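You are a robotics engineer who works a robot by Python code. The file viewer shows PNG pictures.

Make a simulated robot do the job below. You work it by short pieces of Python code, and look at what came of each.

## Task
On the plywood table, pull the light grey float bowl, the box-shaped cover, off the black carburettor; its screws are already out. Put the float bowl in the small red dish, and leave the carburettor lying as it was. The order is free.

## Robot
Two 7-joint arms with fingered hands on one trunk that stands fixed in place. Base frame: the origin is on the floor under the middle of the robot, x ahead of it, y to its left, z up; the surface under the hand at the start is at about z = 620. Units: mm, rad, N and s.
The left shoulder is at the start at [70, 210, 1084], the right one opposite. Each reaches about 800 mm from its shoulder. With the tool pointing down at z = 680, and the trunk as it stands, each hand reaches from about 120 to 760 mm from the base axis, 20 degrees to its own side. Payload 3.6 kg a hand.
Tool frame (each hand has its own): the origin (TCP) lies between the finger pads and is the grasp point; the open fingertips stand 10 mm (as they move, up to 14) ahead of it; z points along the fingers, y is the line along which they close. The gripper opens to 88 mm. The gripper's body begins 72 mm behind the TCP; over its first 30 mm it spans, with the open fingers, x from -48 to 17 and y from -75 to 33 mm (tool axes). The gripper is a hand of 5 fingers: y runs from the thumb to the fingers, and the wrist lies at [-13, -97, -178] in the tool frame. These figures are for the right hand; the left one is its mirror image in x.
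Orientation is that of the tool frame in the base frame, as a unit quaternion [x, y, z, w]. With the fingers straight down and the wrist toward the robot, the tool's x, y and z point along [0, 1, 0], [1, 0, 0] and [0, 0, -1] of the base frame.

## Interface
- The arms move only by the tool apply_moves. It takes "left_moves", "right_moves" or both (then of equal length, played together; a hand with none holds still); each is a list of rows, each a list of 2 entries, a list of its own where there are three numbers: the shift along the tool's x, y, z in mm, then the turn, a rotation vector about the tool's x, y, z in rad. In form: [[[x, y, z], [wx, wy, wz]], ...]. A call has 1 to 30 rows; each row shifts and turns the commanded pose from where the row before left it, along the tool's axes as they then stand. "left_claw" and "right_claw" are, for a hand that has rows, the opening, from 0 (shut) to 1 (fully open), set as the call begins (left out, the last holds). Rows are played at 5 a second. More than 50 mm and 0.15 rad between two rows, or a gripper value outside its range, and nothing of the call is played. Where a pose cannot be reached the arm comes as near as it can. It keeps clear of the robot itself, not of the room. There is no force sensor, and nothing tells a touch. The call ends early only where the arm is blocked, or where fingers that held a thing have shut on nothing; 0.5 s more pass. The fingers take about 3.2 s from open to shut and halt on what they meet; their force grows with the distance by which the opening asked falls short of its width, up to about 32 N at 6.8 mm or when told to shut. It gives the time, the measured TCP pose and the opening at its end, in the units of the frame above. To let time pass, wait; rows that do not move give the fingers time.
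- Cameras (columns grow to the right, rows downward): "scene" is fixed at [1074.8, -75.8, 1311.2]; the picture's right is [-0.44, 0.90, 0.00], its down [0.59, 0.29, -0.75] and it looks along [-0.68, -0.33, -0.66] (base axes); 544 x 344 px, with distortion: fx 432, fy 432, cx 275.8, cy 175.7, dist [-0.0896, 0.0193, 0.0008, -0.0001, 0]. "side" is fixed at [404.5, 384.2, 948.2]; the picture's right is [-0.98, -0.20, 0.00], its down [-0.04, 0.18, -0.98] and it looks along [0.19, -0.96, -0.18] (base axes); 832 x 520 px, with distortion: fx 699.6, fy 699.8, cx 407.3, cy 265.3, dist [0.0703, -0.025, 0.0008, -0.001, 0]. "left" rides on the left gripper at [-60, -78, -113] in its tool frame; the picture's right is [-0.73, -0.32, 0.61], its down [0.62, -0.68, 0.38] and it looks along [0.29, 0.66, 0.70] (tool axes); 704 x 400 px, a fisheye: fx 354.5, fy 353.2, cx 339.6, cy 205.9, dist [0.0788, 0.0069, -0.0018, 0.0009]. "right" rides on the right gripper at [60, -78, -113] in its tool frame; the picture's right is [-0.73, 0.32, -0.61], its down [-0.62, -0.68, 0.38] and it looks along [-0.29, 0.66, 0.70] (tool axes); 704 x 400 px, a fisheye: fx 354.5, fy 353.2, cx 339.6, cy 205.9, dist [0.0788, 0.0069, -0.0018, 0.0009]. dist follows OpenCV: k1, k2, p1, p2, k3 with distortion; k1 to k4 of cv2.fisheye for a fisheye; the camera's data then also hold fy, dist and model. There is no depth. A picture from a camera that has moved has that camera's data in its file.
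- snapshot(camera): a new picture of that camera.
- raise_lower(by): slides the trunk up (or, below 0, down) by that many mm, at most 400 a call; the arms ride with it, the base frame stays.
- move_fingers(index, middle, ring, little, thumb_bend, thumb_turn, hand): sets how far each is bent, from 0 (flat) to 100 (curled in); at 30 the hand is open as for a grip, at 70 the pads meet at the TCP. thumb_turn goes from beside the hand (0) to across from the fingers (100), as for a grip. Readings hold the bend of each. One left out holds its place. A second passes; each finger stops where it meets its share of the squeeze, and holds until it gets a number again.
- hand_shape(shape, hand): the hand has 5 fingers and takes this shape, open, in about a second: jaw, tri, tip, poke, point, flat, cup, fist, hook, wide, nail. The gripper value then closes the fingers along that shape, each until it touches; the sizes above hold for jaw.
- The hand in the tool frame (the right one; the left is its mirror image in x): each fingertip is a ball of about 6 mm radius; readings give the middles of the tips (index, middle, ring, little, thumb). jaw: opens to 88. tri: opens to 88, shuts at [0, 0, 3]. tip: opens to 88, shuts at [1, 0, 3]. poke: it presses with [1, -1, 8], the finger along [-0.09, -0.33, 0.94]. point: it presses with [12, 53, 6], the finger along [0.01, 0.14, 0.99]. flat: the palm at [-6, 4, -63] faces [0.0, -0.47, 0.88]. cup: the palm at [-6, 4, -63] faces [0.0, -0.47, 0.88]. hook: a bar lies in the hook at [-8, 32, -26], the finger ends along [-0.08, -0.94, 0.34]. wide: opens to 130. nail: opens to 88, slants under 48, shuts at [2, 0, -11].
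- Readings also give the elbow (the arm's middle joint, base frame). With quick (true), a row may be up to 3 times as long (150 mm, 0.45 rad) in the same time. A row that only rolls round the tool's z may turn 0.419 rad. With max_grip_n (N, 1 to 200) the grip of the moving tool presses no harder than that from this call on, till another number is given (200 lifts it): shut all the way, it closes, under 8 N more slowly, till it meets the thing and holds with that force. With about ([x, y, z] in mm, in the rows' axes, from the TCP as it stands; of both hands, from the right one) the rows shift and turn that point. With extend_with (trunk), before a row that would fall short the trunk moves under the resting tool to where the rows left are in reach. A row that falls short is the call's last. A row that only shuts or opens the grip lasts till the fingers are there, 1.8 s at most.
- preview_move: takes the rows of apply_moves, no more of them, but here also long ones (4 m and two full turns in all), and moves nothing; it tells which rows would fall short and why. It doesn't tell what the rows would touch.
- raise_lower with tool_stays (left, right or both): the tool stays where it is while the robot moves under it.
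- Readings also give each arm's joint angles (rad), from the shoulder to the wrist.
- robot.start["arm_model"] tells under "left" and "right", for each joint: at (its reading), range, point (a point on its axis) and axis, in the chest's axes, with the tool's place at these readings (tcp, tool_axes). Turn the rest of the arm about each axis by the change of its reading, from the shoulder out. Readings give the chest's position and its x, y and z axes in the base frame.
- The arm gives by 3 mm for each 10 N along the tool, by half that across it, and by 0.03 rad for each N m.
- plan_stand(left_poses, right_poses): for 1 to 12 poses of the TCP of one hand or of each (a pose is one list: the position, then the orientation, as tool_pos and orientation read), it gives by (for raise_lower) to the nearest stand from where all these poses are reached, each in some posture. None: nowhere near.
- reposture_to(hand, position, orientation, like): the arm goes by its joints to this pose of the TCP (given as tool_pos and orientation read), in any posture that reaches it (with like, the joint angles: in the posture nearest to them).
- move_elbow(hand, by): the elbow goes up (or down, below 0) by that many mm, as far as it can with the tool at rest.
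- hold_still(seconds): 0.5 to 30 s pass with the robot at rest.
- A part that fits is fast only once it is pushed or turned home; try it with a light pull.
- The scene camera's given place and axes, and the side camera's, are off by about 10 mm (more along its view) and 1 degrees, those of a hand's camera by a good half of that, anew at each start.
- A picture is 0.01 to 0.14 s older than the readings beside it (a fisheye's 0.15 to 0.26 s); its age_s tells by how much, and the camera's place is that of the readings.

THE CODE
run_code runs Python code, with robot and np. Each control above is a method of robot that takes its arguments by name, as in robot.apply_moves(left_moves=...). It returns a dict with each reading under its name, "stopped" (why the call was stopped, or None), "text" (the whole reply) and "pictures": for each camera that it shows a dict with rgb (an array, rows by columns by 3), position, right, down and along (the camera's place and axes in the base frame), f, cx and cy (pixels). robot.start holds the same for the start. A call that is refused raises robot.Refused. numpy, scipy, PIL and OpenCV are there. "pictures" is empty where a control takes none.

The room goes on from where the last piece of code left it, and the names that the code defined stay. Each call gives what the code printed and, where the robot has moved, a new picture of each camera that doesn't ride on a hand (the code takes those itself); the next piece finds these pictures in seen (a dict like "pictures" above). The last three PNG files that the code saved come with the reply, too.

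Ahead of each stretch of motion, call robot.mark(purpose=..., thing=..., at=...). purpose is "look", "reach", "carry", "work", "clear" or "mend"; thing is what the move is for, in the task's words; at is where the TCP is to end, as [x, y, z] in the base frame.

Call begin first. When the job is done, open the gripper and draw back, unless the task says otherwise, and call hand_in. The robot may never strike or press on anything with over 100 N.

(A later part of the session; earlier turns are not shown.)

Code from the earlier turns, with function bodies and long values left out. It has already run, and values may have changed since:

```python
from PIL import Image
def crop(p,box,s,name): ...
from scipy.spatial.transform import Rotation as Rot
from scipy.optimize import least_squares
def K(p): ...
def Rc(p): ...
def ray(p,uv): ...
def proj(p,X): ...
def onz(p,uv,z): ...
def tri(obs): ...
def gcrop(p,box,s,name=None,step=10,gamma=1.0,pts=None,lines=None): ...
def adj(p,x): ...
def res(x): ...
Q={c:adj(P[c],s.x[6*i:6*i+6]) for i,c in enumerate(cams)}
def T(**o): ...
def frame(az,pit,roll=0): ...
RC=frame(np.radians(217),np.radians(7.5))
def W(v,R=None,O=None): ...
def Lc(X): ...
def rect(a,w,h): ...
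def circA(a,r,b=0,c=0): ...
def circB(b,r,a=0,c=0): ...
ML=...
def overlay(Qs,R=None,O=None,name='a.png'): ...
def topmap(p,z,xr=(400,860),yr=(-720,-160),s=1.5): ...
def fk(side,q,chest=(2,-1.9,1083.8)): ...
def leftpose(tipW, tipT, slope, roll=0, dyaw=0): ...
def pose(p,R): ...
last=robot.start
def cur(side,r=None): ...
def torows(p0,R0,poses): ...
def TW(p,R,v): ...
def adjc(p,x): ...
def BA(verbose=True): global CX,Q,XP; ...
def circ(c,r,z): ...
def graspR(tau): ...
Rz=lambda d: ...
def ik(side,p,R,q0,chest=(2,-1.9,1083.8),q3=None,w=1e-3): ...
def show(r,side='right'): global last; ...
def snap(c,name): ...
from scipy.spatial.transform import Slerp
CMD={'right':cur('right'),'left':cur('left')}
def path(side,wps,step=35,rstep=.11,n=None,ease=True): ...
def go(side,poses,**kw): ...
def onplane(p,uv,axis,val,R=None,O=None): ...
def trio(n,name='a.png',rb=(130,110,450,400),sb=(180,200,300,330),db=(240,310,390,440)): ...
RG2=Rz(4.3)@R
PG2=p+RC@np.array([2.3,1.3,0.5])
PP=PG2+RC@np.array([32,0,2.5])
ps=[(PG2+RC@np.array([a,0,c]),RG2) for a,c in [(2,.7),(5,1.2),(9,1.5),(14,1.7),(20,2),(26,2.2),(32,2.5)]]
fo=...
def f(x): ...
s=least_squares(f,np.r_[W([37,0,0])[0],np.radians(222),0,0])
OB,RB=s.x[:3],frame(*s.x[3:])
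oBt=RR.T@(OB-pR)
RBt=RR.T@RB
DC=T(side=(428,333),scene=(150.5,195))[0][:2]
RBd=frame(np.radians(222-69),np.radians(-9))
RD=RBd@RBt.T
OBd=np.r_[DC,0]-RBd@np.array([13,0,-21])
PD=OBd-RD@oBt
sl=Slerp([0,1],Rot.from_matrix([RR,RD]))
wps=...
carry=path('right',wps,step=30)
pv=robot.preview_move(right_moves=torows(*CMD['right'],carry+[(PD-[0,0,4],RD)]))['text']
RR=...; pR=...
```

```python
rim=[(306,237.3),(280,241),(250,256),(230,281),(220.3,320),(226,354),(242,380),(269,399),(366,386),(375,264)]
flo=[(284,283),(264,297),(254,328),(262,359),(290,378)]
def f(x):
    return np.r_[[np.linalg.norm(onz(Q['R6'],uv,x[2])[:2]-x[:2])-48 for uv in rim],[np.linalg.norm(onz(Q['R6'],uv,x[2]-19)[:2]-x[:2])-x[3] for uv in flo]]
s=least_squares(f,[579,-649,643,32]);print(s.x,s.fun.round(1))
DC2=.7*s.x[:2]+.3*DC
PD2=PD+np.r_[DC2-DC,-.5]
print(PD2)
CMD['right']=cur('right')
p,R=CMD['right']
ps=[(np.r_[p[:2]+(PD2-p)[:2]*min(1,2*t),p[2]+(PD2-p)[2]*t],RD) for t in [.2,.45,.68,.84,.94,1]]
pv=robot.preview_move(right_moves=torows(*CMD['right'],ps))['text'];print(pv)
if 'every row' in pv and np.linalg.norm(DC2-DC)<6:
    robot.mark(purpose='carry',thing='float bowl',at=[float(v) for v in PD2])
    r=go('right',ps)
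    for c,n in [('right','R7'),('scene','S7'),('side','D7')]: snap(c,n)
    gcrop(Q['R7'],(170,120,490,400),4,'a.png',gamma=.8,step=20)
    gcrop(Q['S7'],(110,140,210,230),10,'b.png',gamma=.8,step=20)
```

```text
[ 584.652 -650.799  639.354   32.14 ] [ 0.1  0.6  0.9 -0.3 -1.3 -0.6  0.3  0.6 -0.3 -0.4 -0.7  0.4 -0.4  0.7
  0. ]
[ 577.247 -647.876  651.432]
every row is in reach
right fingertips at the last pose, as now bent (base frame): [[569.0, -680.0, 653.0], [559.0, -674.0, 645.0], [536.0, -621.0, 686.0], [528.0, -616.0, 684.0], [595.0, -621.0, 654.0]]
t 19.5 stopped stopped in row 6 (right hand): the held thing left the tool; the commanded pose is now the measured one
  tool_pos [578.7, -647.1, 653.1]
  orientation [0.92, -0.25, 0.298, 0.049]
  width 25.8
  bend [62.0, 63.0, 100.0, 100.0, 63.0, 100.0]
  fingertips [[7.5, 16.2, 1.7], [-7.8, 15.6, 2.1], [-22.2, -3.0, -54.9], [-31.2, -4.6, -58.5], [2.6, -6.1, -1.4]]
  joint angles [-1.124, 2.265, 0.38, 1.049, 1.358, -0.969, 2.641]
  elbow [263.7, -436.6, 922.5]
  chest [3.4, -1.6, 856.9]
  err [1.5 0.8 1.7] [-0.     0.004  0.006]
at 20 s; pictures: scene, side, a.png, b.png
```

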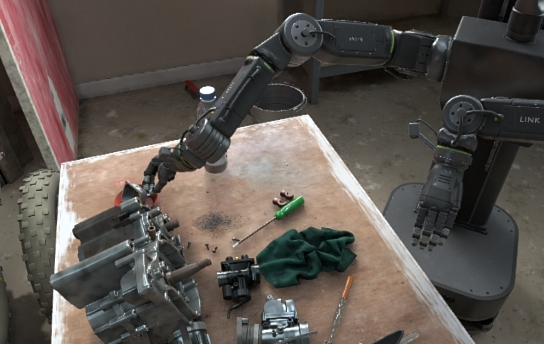

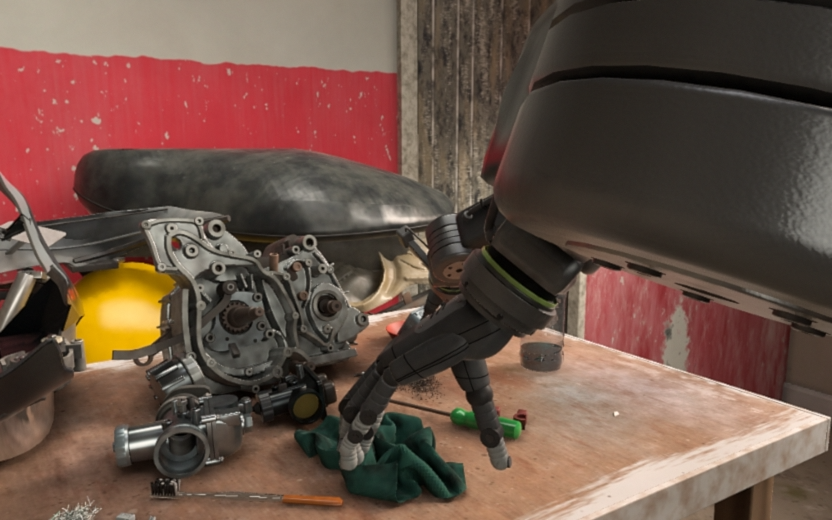

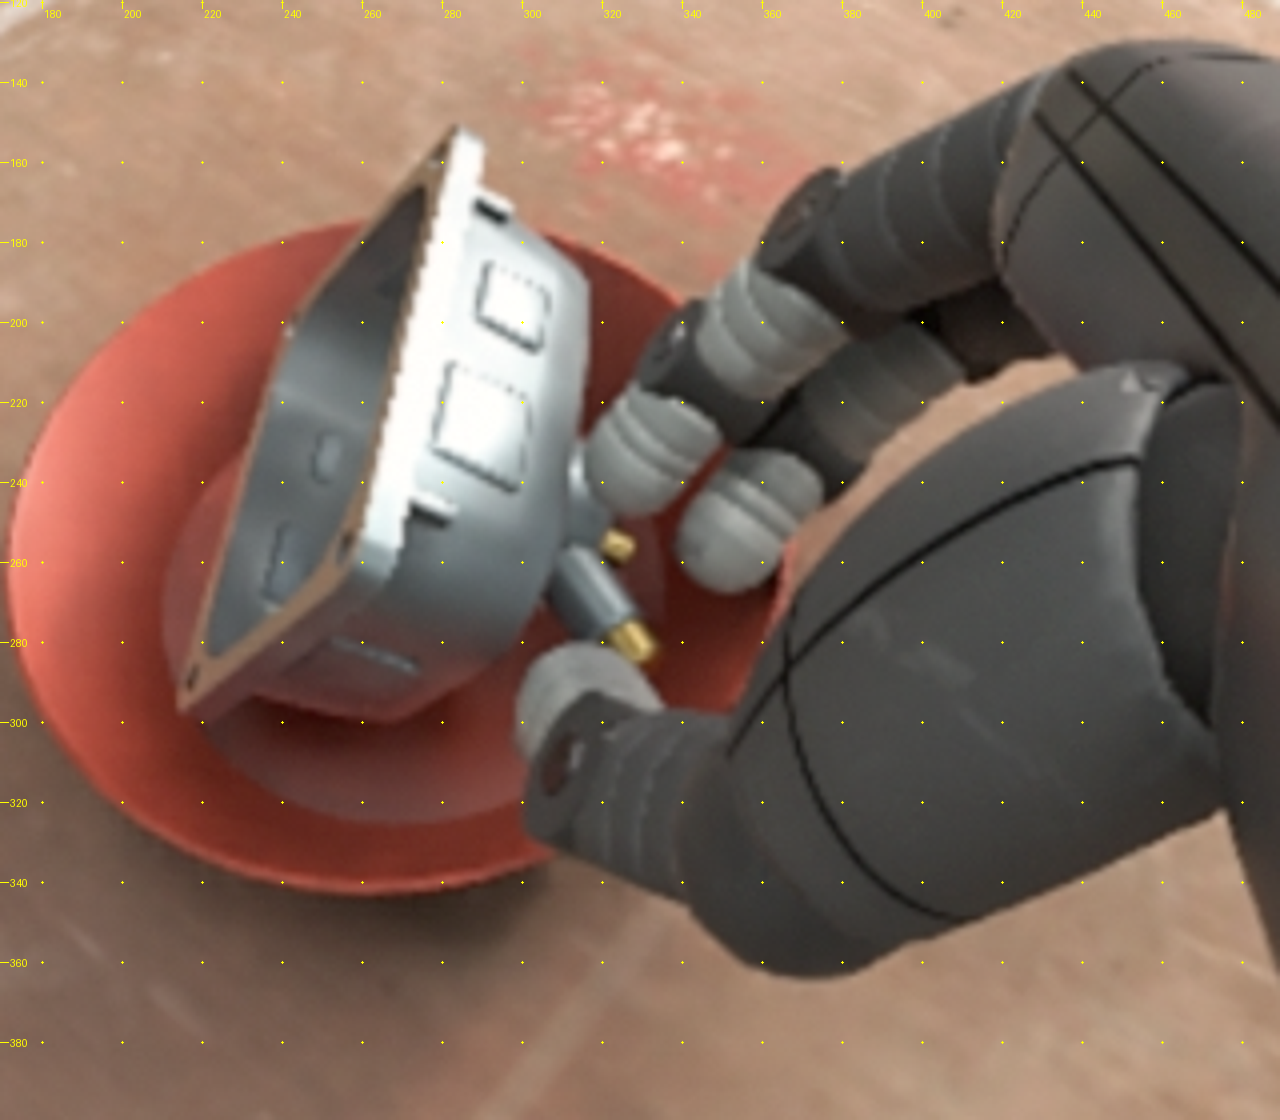

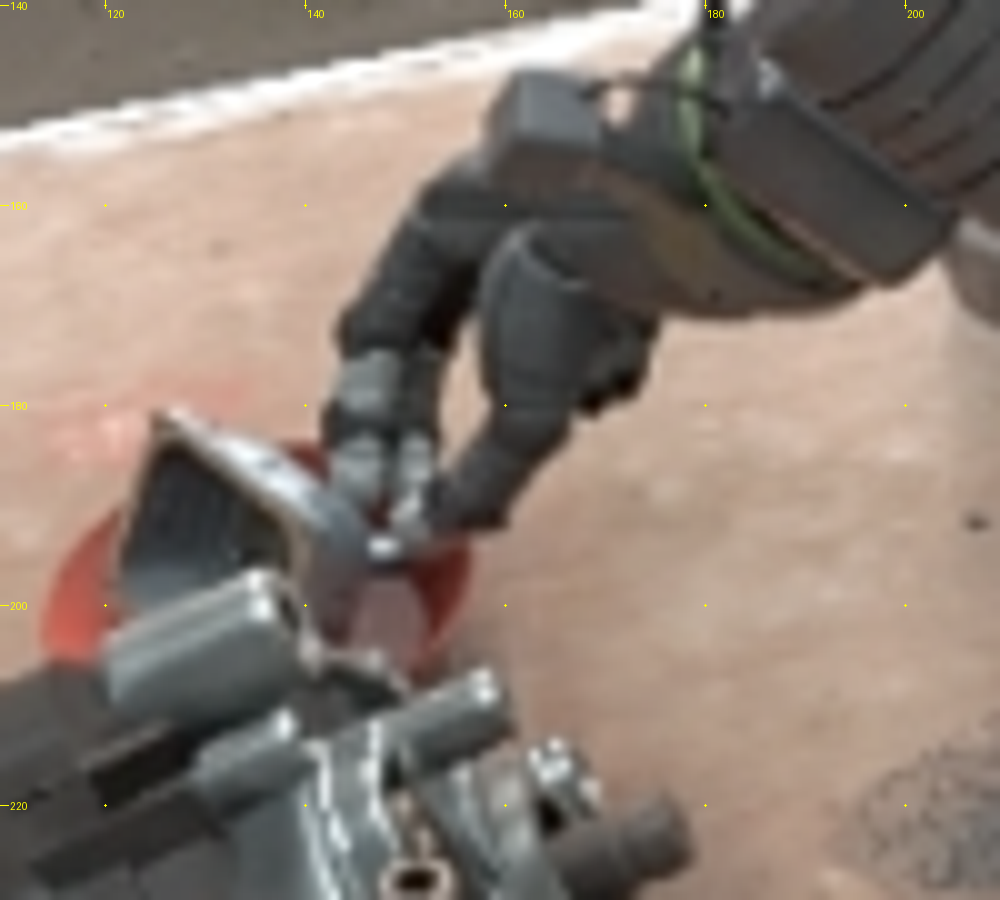

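```python
r=robot.snapshot(camera='right');print(r['text'][:900])
for c,n in [('right','R8'),('scene','S8'),('side','D8')]: snap(c,n)
rim=[(259,174.5),(220,186),(190,210),(175,238),(171.5,262),(180,295),(200,320),(230,337),(266,343),(305,335),(351,296),(366,256),(340,195),(310,178)]
flo=[(227,233),(210,268),(222,303),(245,320),(270,325),(298,319),(335,268)]
def f(x):
    return np.r_[[np.linalg.norm(onz(Q['R7'],uv,x[2])[:2]-x[:2])-48 for uv in rim],[np.linalg.norm(onz(Q['R7'],uv,x[4])[:2]-x[:2])-x[3] for uv in flo]]
s=least_squares(f,[600,-670,643,32,623]);print(s.x,s.fun.round(1));DN=s.x[:2]
sc=[(113.7,203),(116,196),(121,190.5),(140,183.5),(156.5,195),(152.5,205)]
s2=least_squares(lambda x:[np.linalg.norm(onz(Q['S7'],uv,643)[:2]-x)-48 for uv in sc],[600,-670]);print(s2.x,s2.fun.round(1),'shift scene',np.linalg.norm(s2.x-DC),'shift hand',np.linalg.norm(DN-[584.6,-650.8]))
gcrop(Q['R8'],(160,120,480,400),4,'a.png',gamma=.8,step=20,lines=[circ(DN,48,s.x[2])])
gcrop(Q['S8'],(105,140,205,230),10,'b.png',gamma=.8,step=20,lines=[circ(s2.x,48,643),circ(DC,48,643)])
```

```text
taken
[ 604.926 -674.081  642.639   33.37   623.138] [-0.3  0.6  0.5 -0.2 -0.5 -0.6 -0.3  0.3  0.8  0.8 -0.7 -0.7 -0.1  0.3
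  0.3 -0.1 -0.6 -0.1  0.3  0.4 -0.2]
[ 601.613 -672.826] [-0.1 -1.1 -0.9  1.  -1.9 -0.1] shift scene 33.05532988526321 shift hand 30.90553959146231
at 21 s; pictures: a.png, b.png
```

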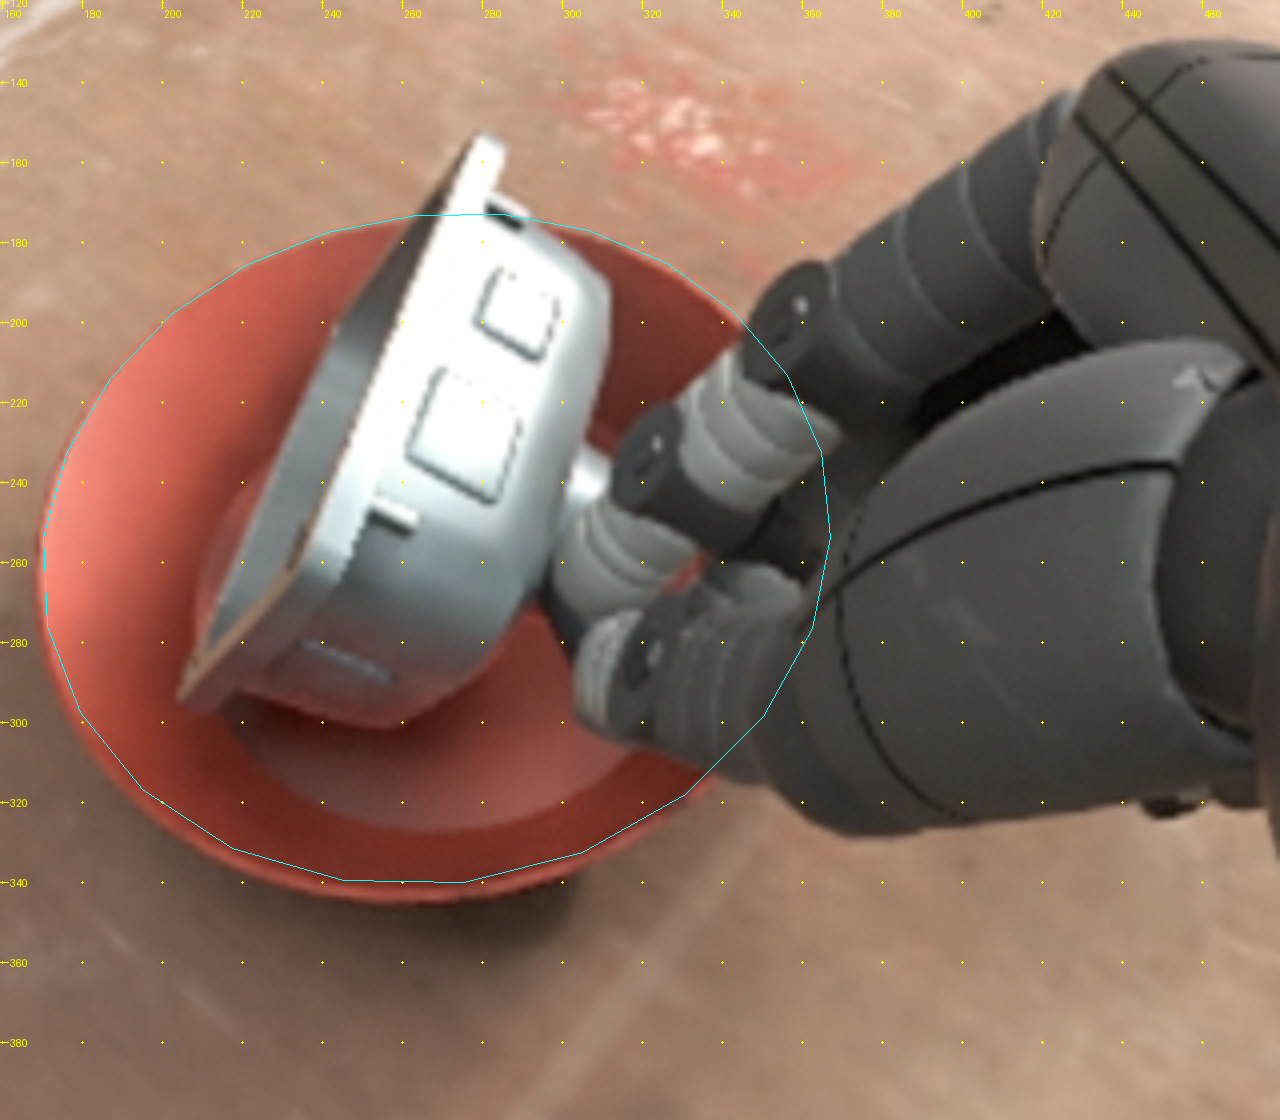

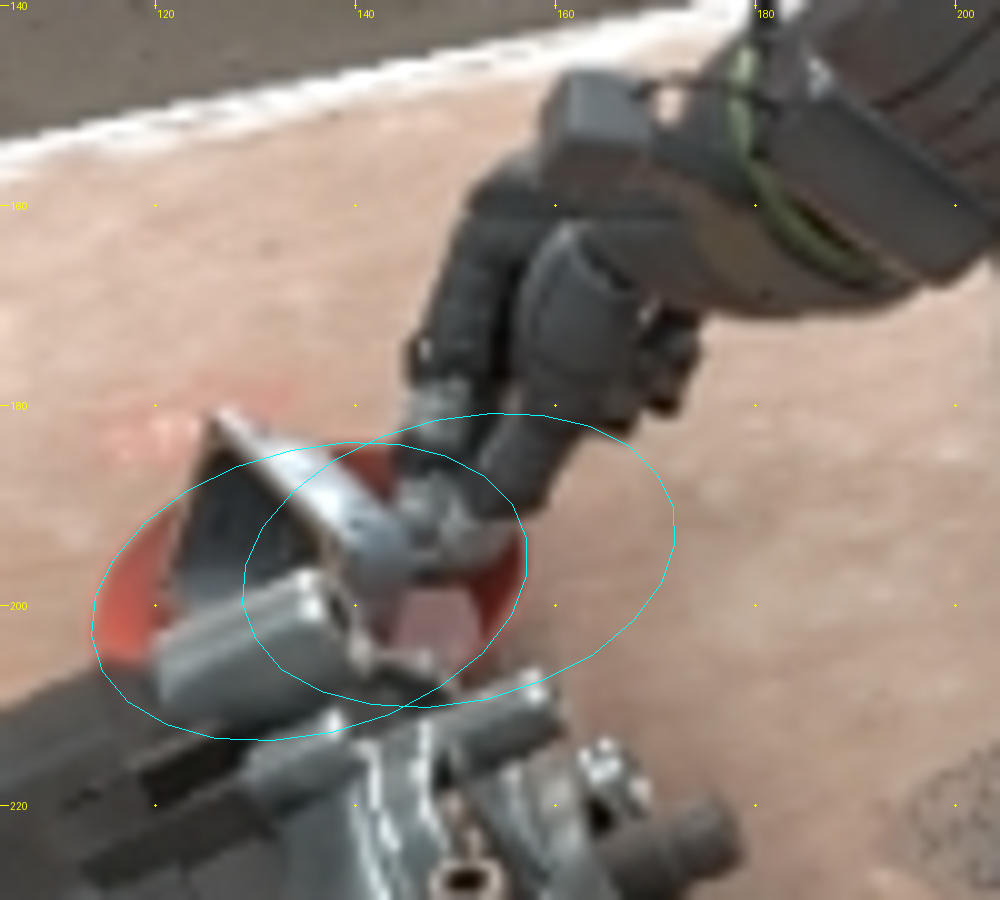

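```python
CMD['right']=cur('right');p,R=CMD['right']
robot.mark(purpose='clear',thing='float bowl',at=[545.,-585.,770.])
r=go('right',[(p,R)],right_claw=.3)
for c,n in [('right','R9'),('scene','S9')]: snap(c,n)
gcrop(Q['R9'],(160,120,480,400),4,'a.png',gamma=.8,step=20,lines=[circ(DN,48,s.x[2])])
gcrop(Q['S9'],(105,140,205,230),10,'b.png',gamma=.8,step=20,lines=[circ(s2.x,48,643)])
```

```text
t 22.2 stopped None
  tool_pos [578.5, -647.0, 653.0]
  orientation [0.92, -0.25, 0.298, 0.049]
  width 26.0
  bend [58.0, 58.0, 95.0, 96.0, 59.0, 100.0]
  fingertips [[7.0, 18.9, 3.0], [-7.2, 19.4, 3.4], [-20.6, -6.0, -45.9], [-31.1, -7.2, -52.1], [0.1, -20.3, 2.6]]
  joint angles [-1.122, 2.265, 0.38, 1.049, 1.358, -0.969, 2.641]
  elbow [268.0, -439.9, 924.1]
  chest [3.4, -1.5, 856.9]
  err [-0.2  0.1 -0.1] [0. 0. 0.]
at 22 s; pictures: scene, side, a.png, b.png
```

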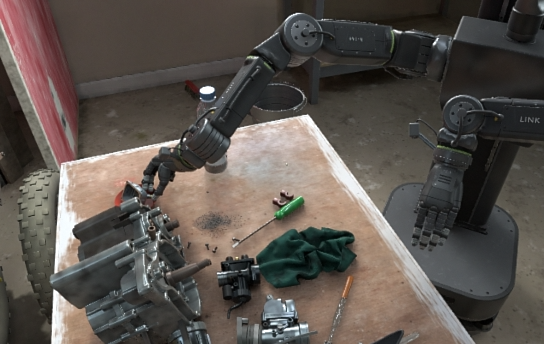

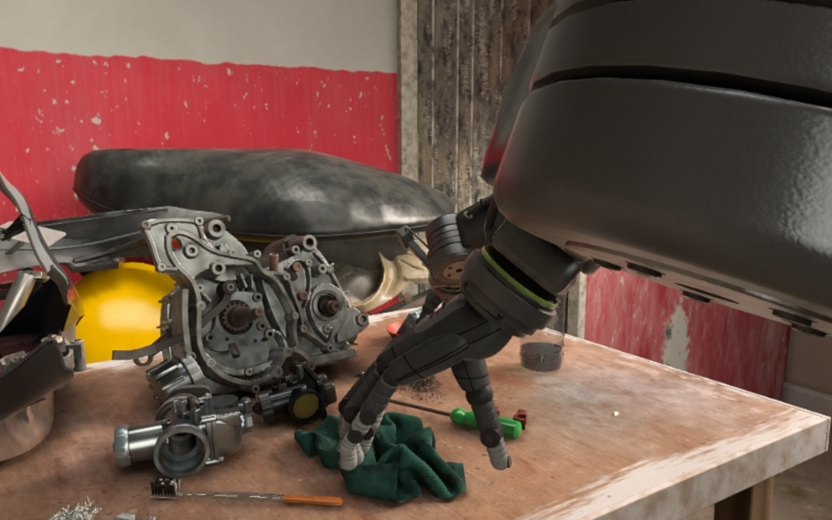

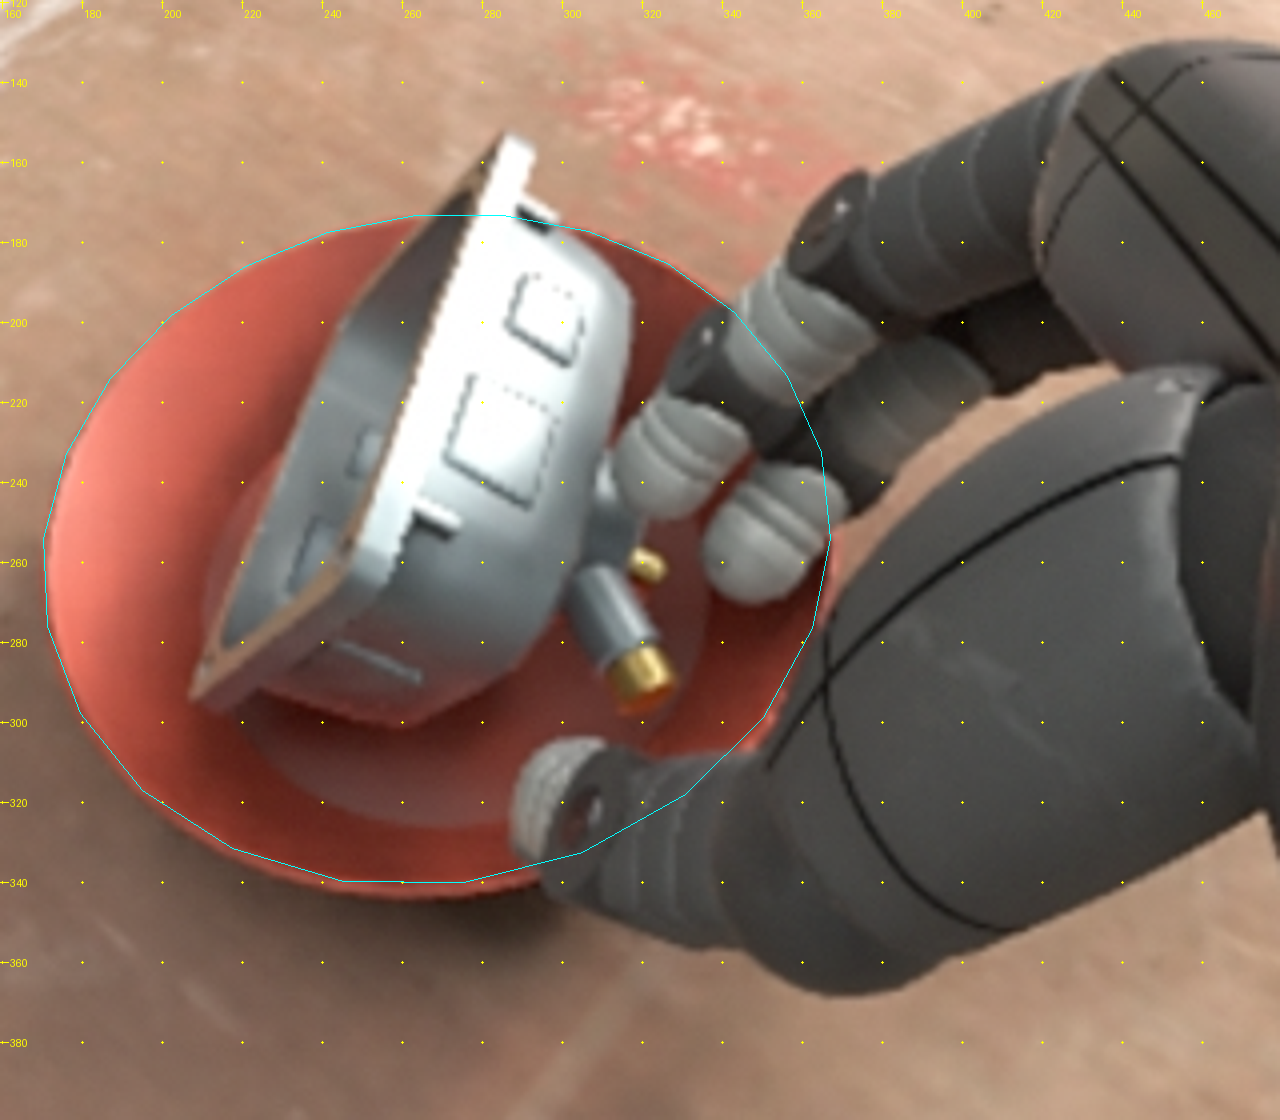

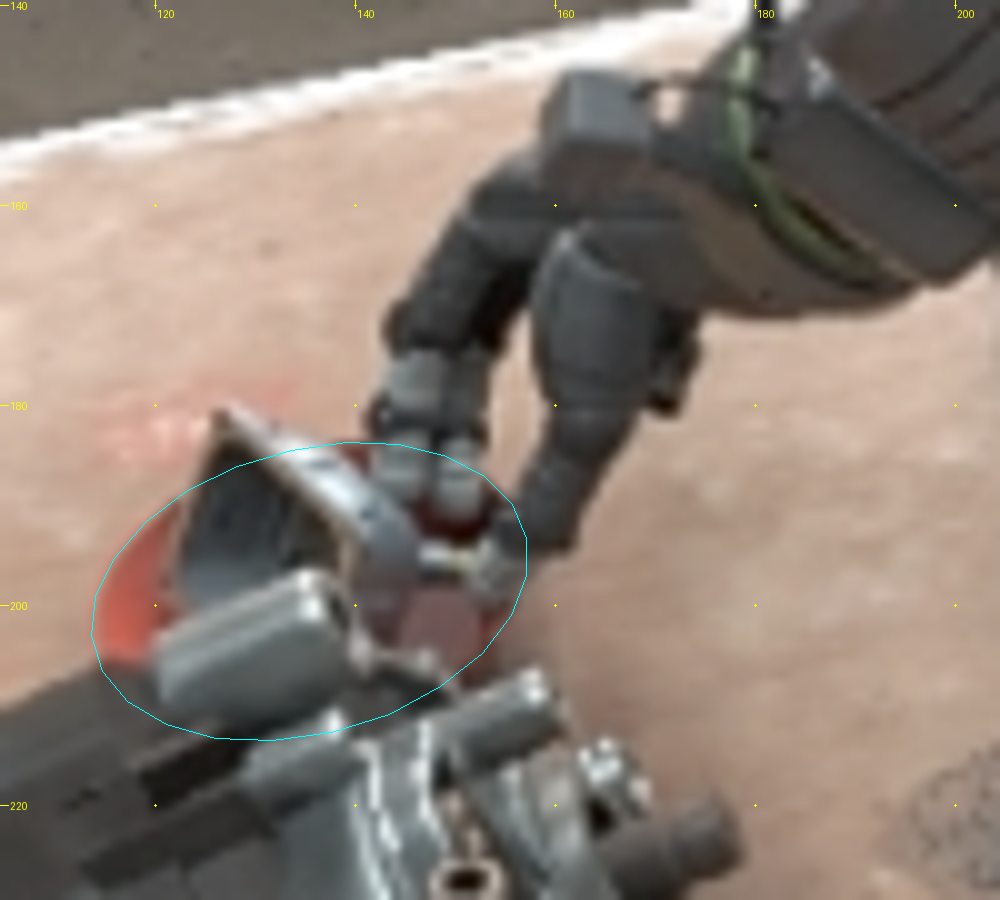

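```python
robot.mark(purpose='clear',thing='float bowl',at=[552.,-595.,775.])
r=go('right',path('right',[(p+np.array([-11,6,42.]),R)],n=4))
r=go('right',path('right',[(np.array([552,-595,775.]),R)],n=7),right_claw=1)
```

```text
t 23.6 stopped None
  tool_pos [566.5, -641.5, 694.7]
  orientation [0.92, -0.25, 0.298, 0.049]
  width 26.3
  bend [58.0, 58.0, 95.0, 96.0, 59.0, 100.0]
  fingertips [[7.0, 18.9, 3.0], [-7.2, 19.4, 3.4], [-20.6, -6.0, -45.9], [-31.1, -7.2, -52.1], [0.1, -20.3, 2.6]]
  joint angles [-0.951, 2.224, 0.346, 1.169, 1.321, -1.056, 2.623]
  elbow [242.4, -448.8, 948.7]
  chest [3.3, -1.6, 856.9]
  err [-1.2 -0.4 -0.4] [-0.  0.  0.]
t 25.4 stopped None
  tool_pos [551.8, -594.4, 775.6]
  orientation [0.92, -0.25, 0.299, 0.048]
  width 82.4
  bend [30.0, 30.0, 95.0, 96.0, 34.0, 97.0]
  fingertips [[7.9, 49.6, 2.0], [-7.4, 50.5, 3.6], [-20.6, -6.0, -45.9], [-31.1, -7.2, -52.1], [0.2, -49.4, 0.3]]
  joint angles [-0.658, 2.243, 0.279, 1.388, 1.342, -1.243, 2.632]
  elbow [213.1, -446.6, 998.9]
  chest [2.4, -1.6, 857.8]
  err [-0.2  0.6  0.6] [0.002 0.001 0.001]
at 25 s; pictures: scene, side
```

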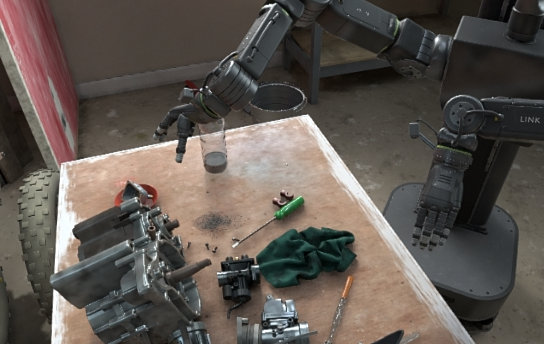

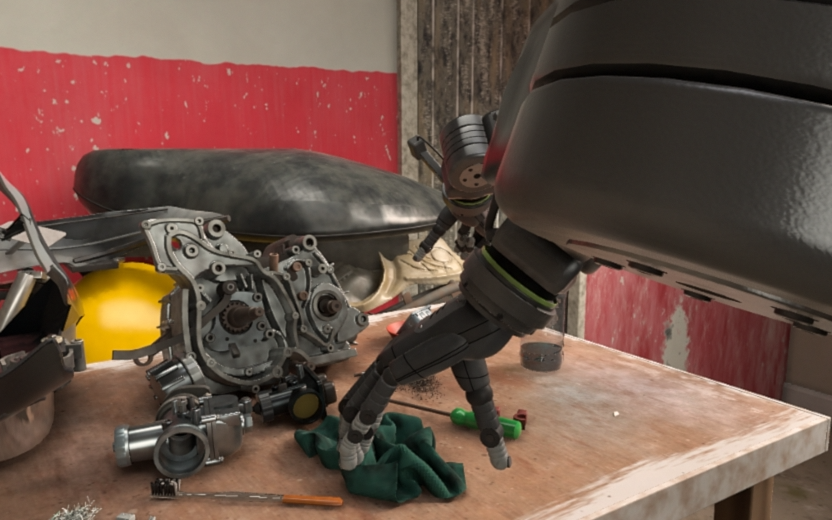

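```python
for c,n in [('right','R10'),('scene','S10'),('side','D10')]: snap(c,n)
im=Image.fromarray(Q['R10']['rgb']);im.resize((im.width*2,im.height*2),Image.BICUBIC).save('a.png')
i1=gcrop(Q['scene'],(100,150,370,344),4,step=50,gamma=.8);i2=gcrop(Q['S10'],(100,150,370,344),4,step=50,gamma=.8,lines=[circ(s2.x,48,643)])
o=Image.new('RGB',(i1.width,i1.height*2));o.paste(i1,(0,0));o.paste(i2,(0,i1.height));o.save('b.png')
i1=gcrop(Q['side'],(230,340,370,440),5,step=20,gamma=.7);i2=gcrop(Q['D10'],(230,340,370,440),5,step=20,gamma=.7)
o=Image.new('RGB',(i1.width*2,i1.height));o.paste(i1,(0,0));o.paste(i2,(i1.width,0));o.save('c.png')
```

```text
at 25 s; pictures: a.png, b.png, c.png
```

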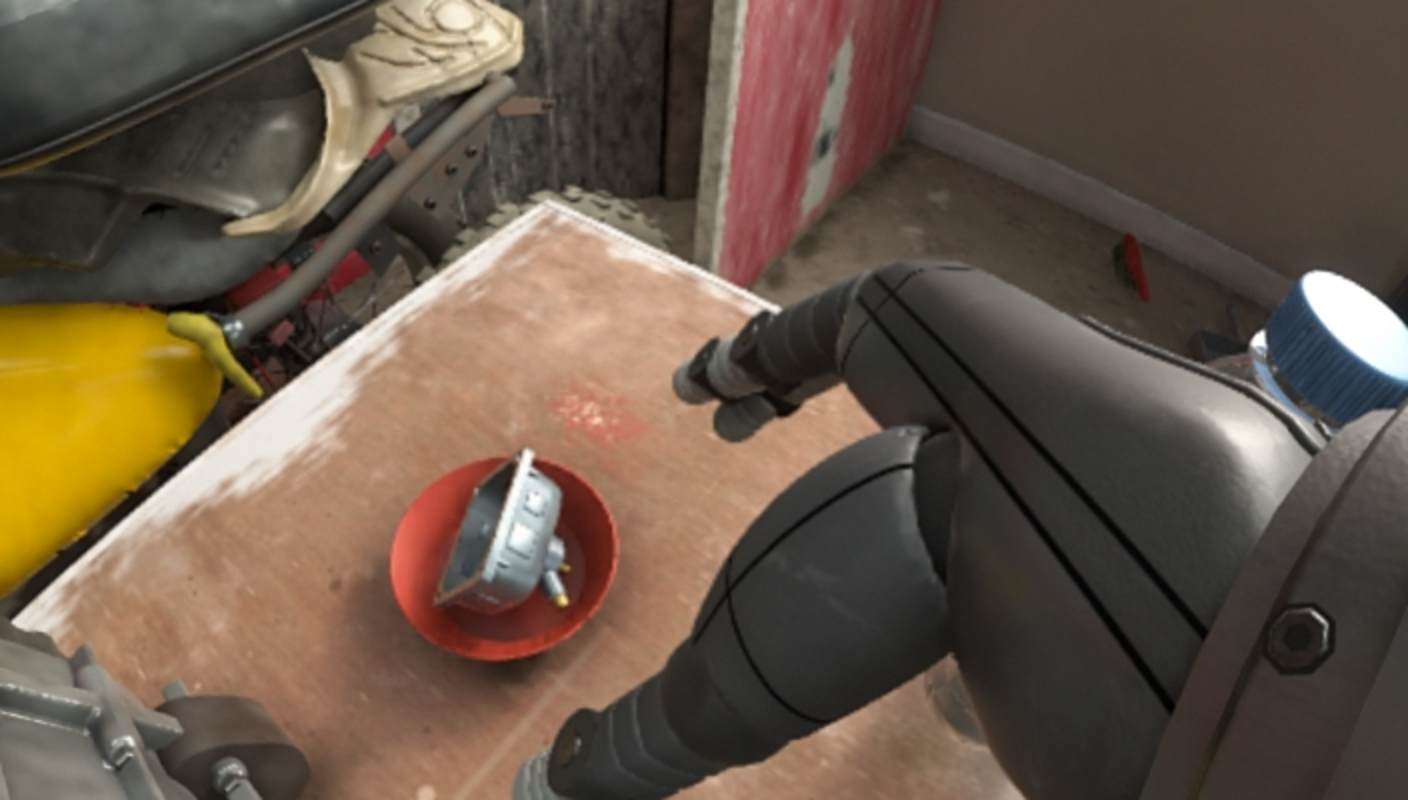

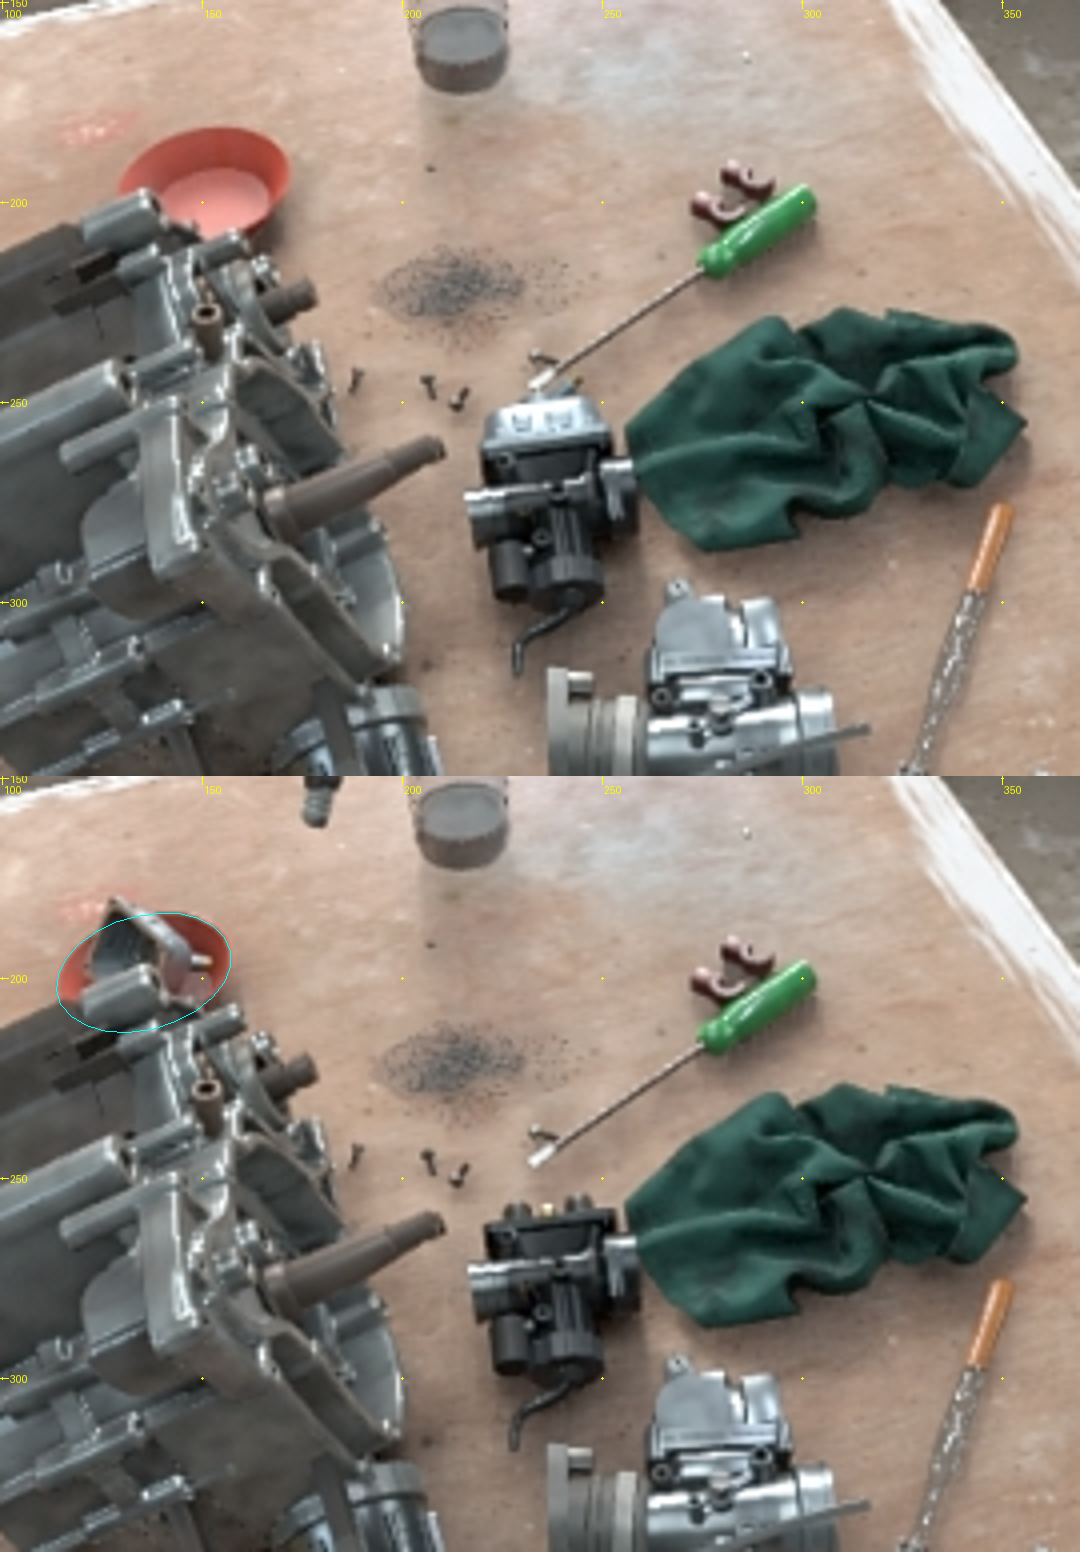

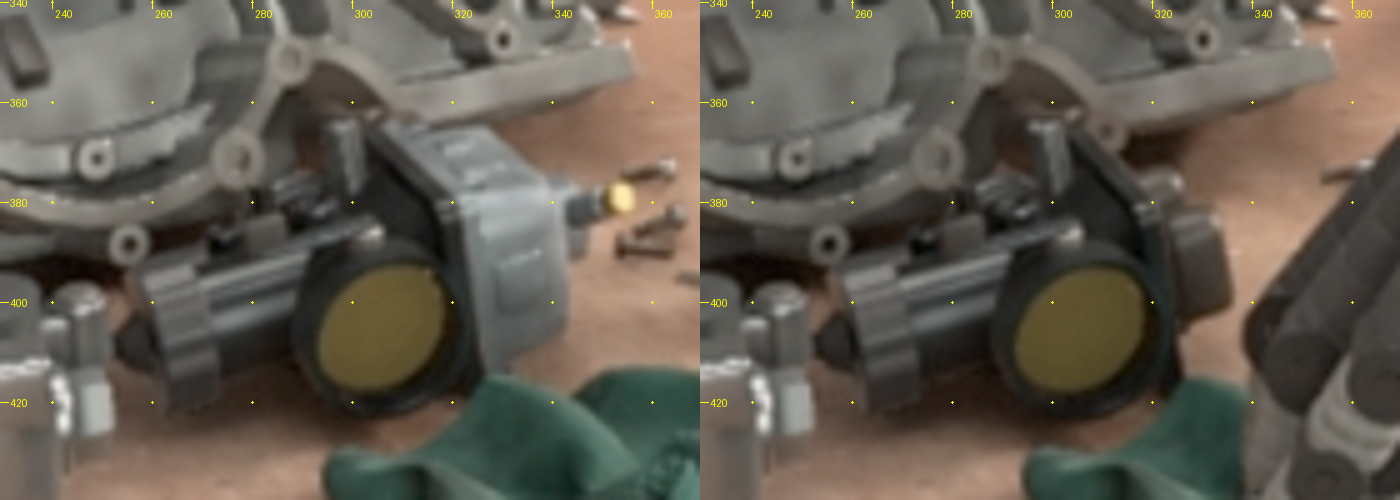

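Request:
hand_in()

```text
Handed in.
```

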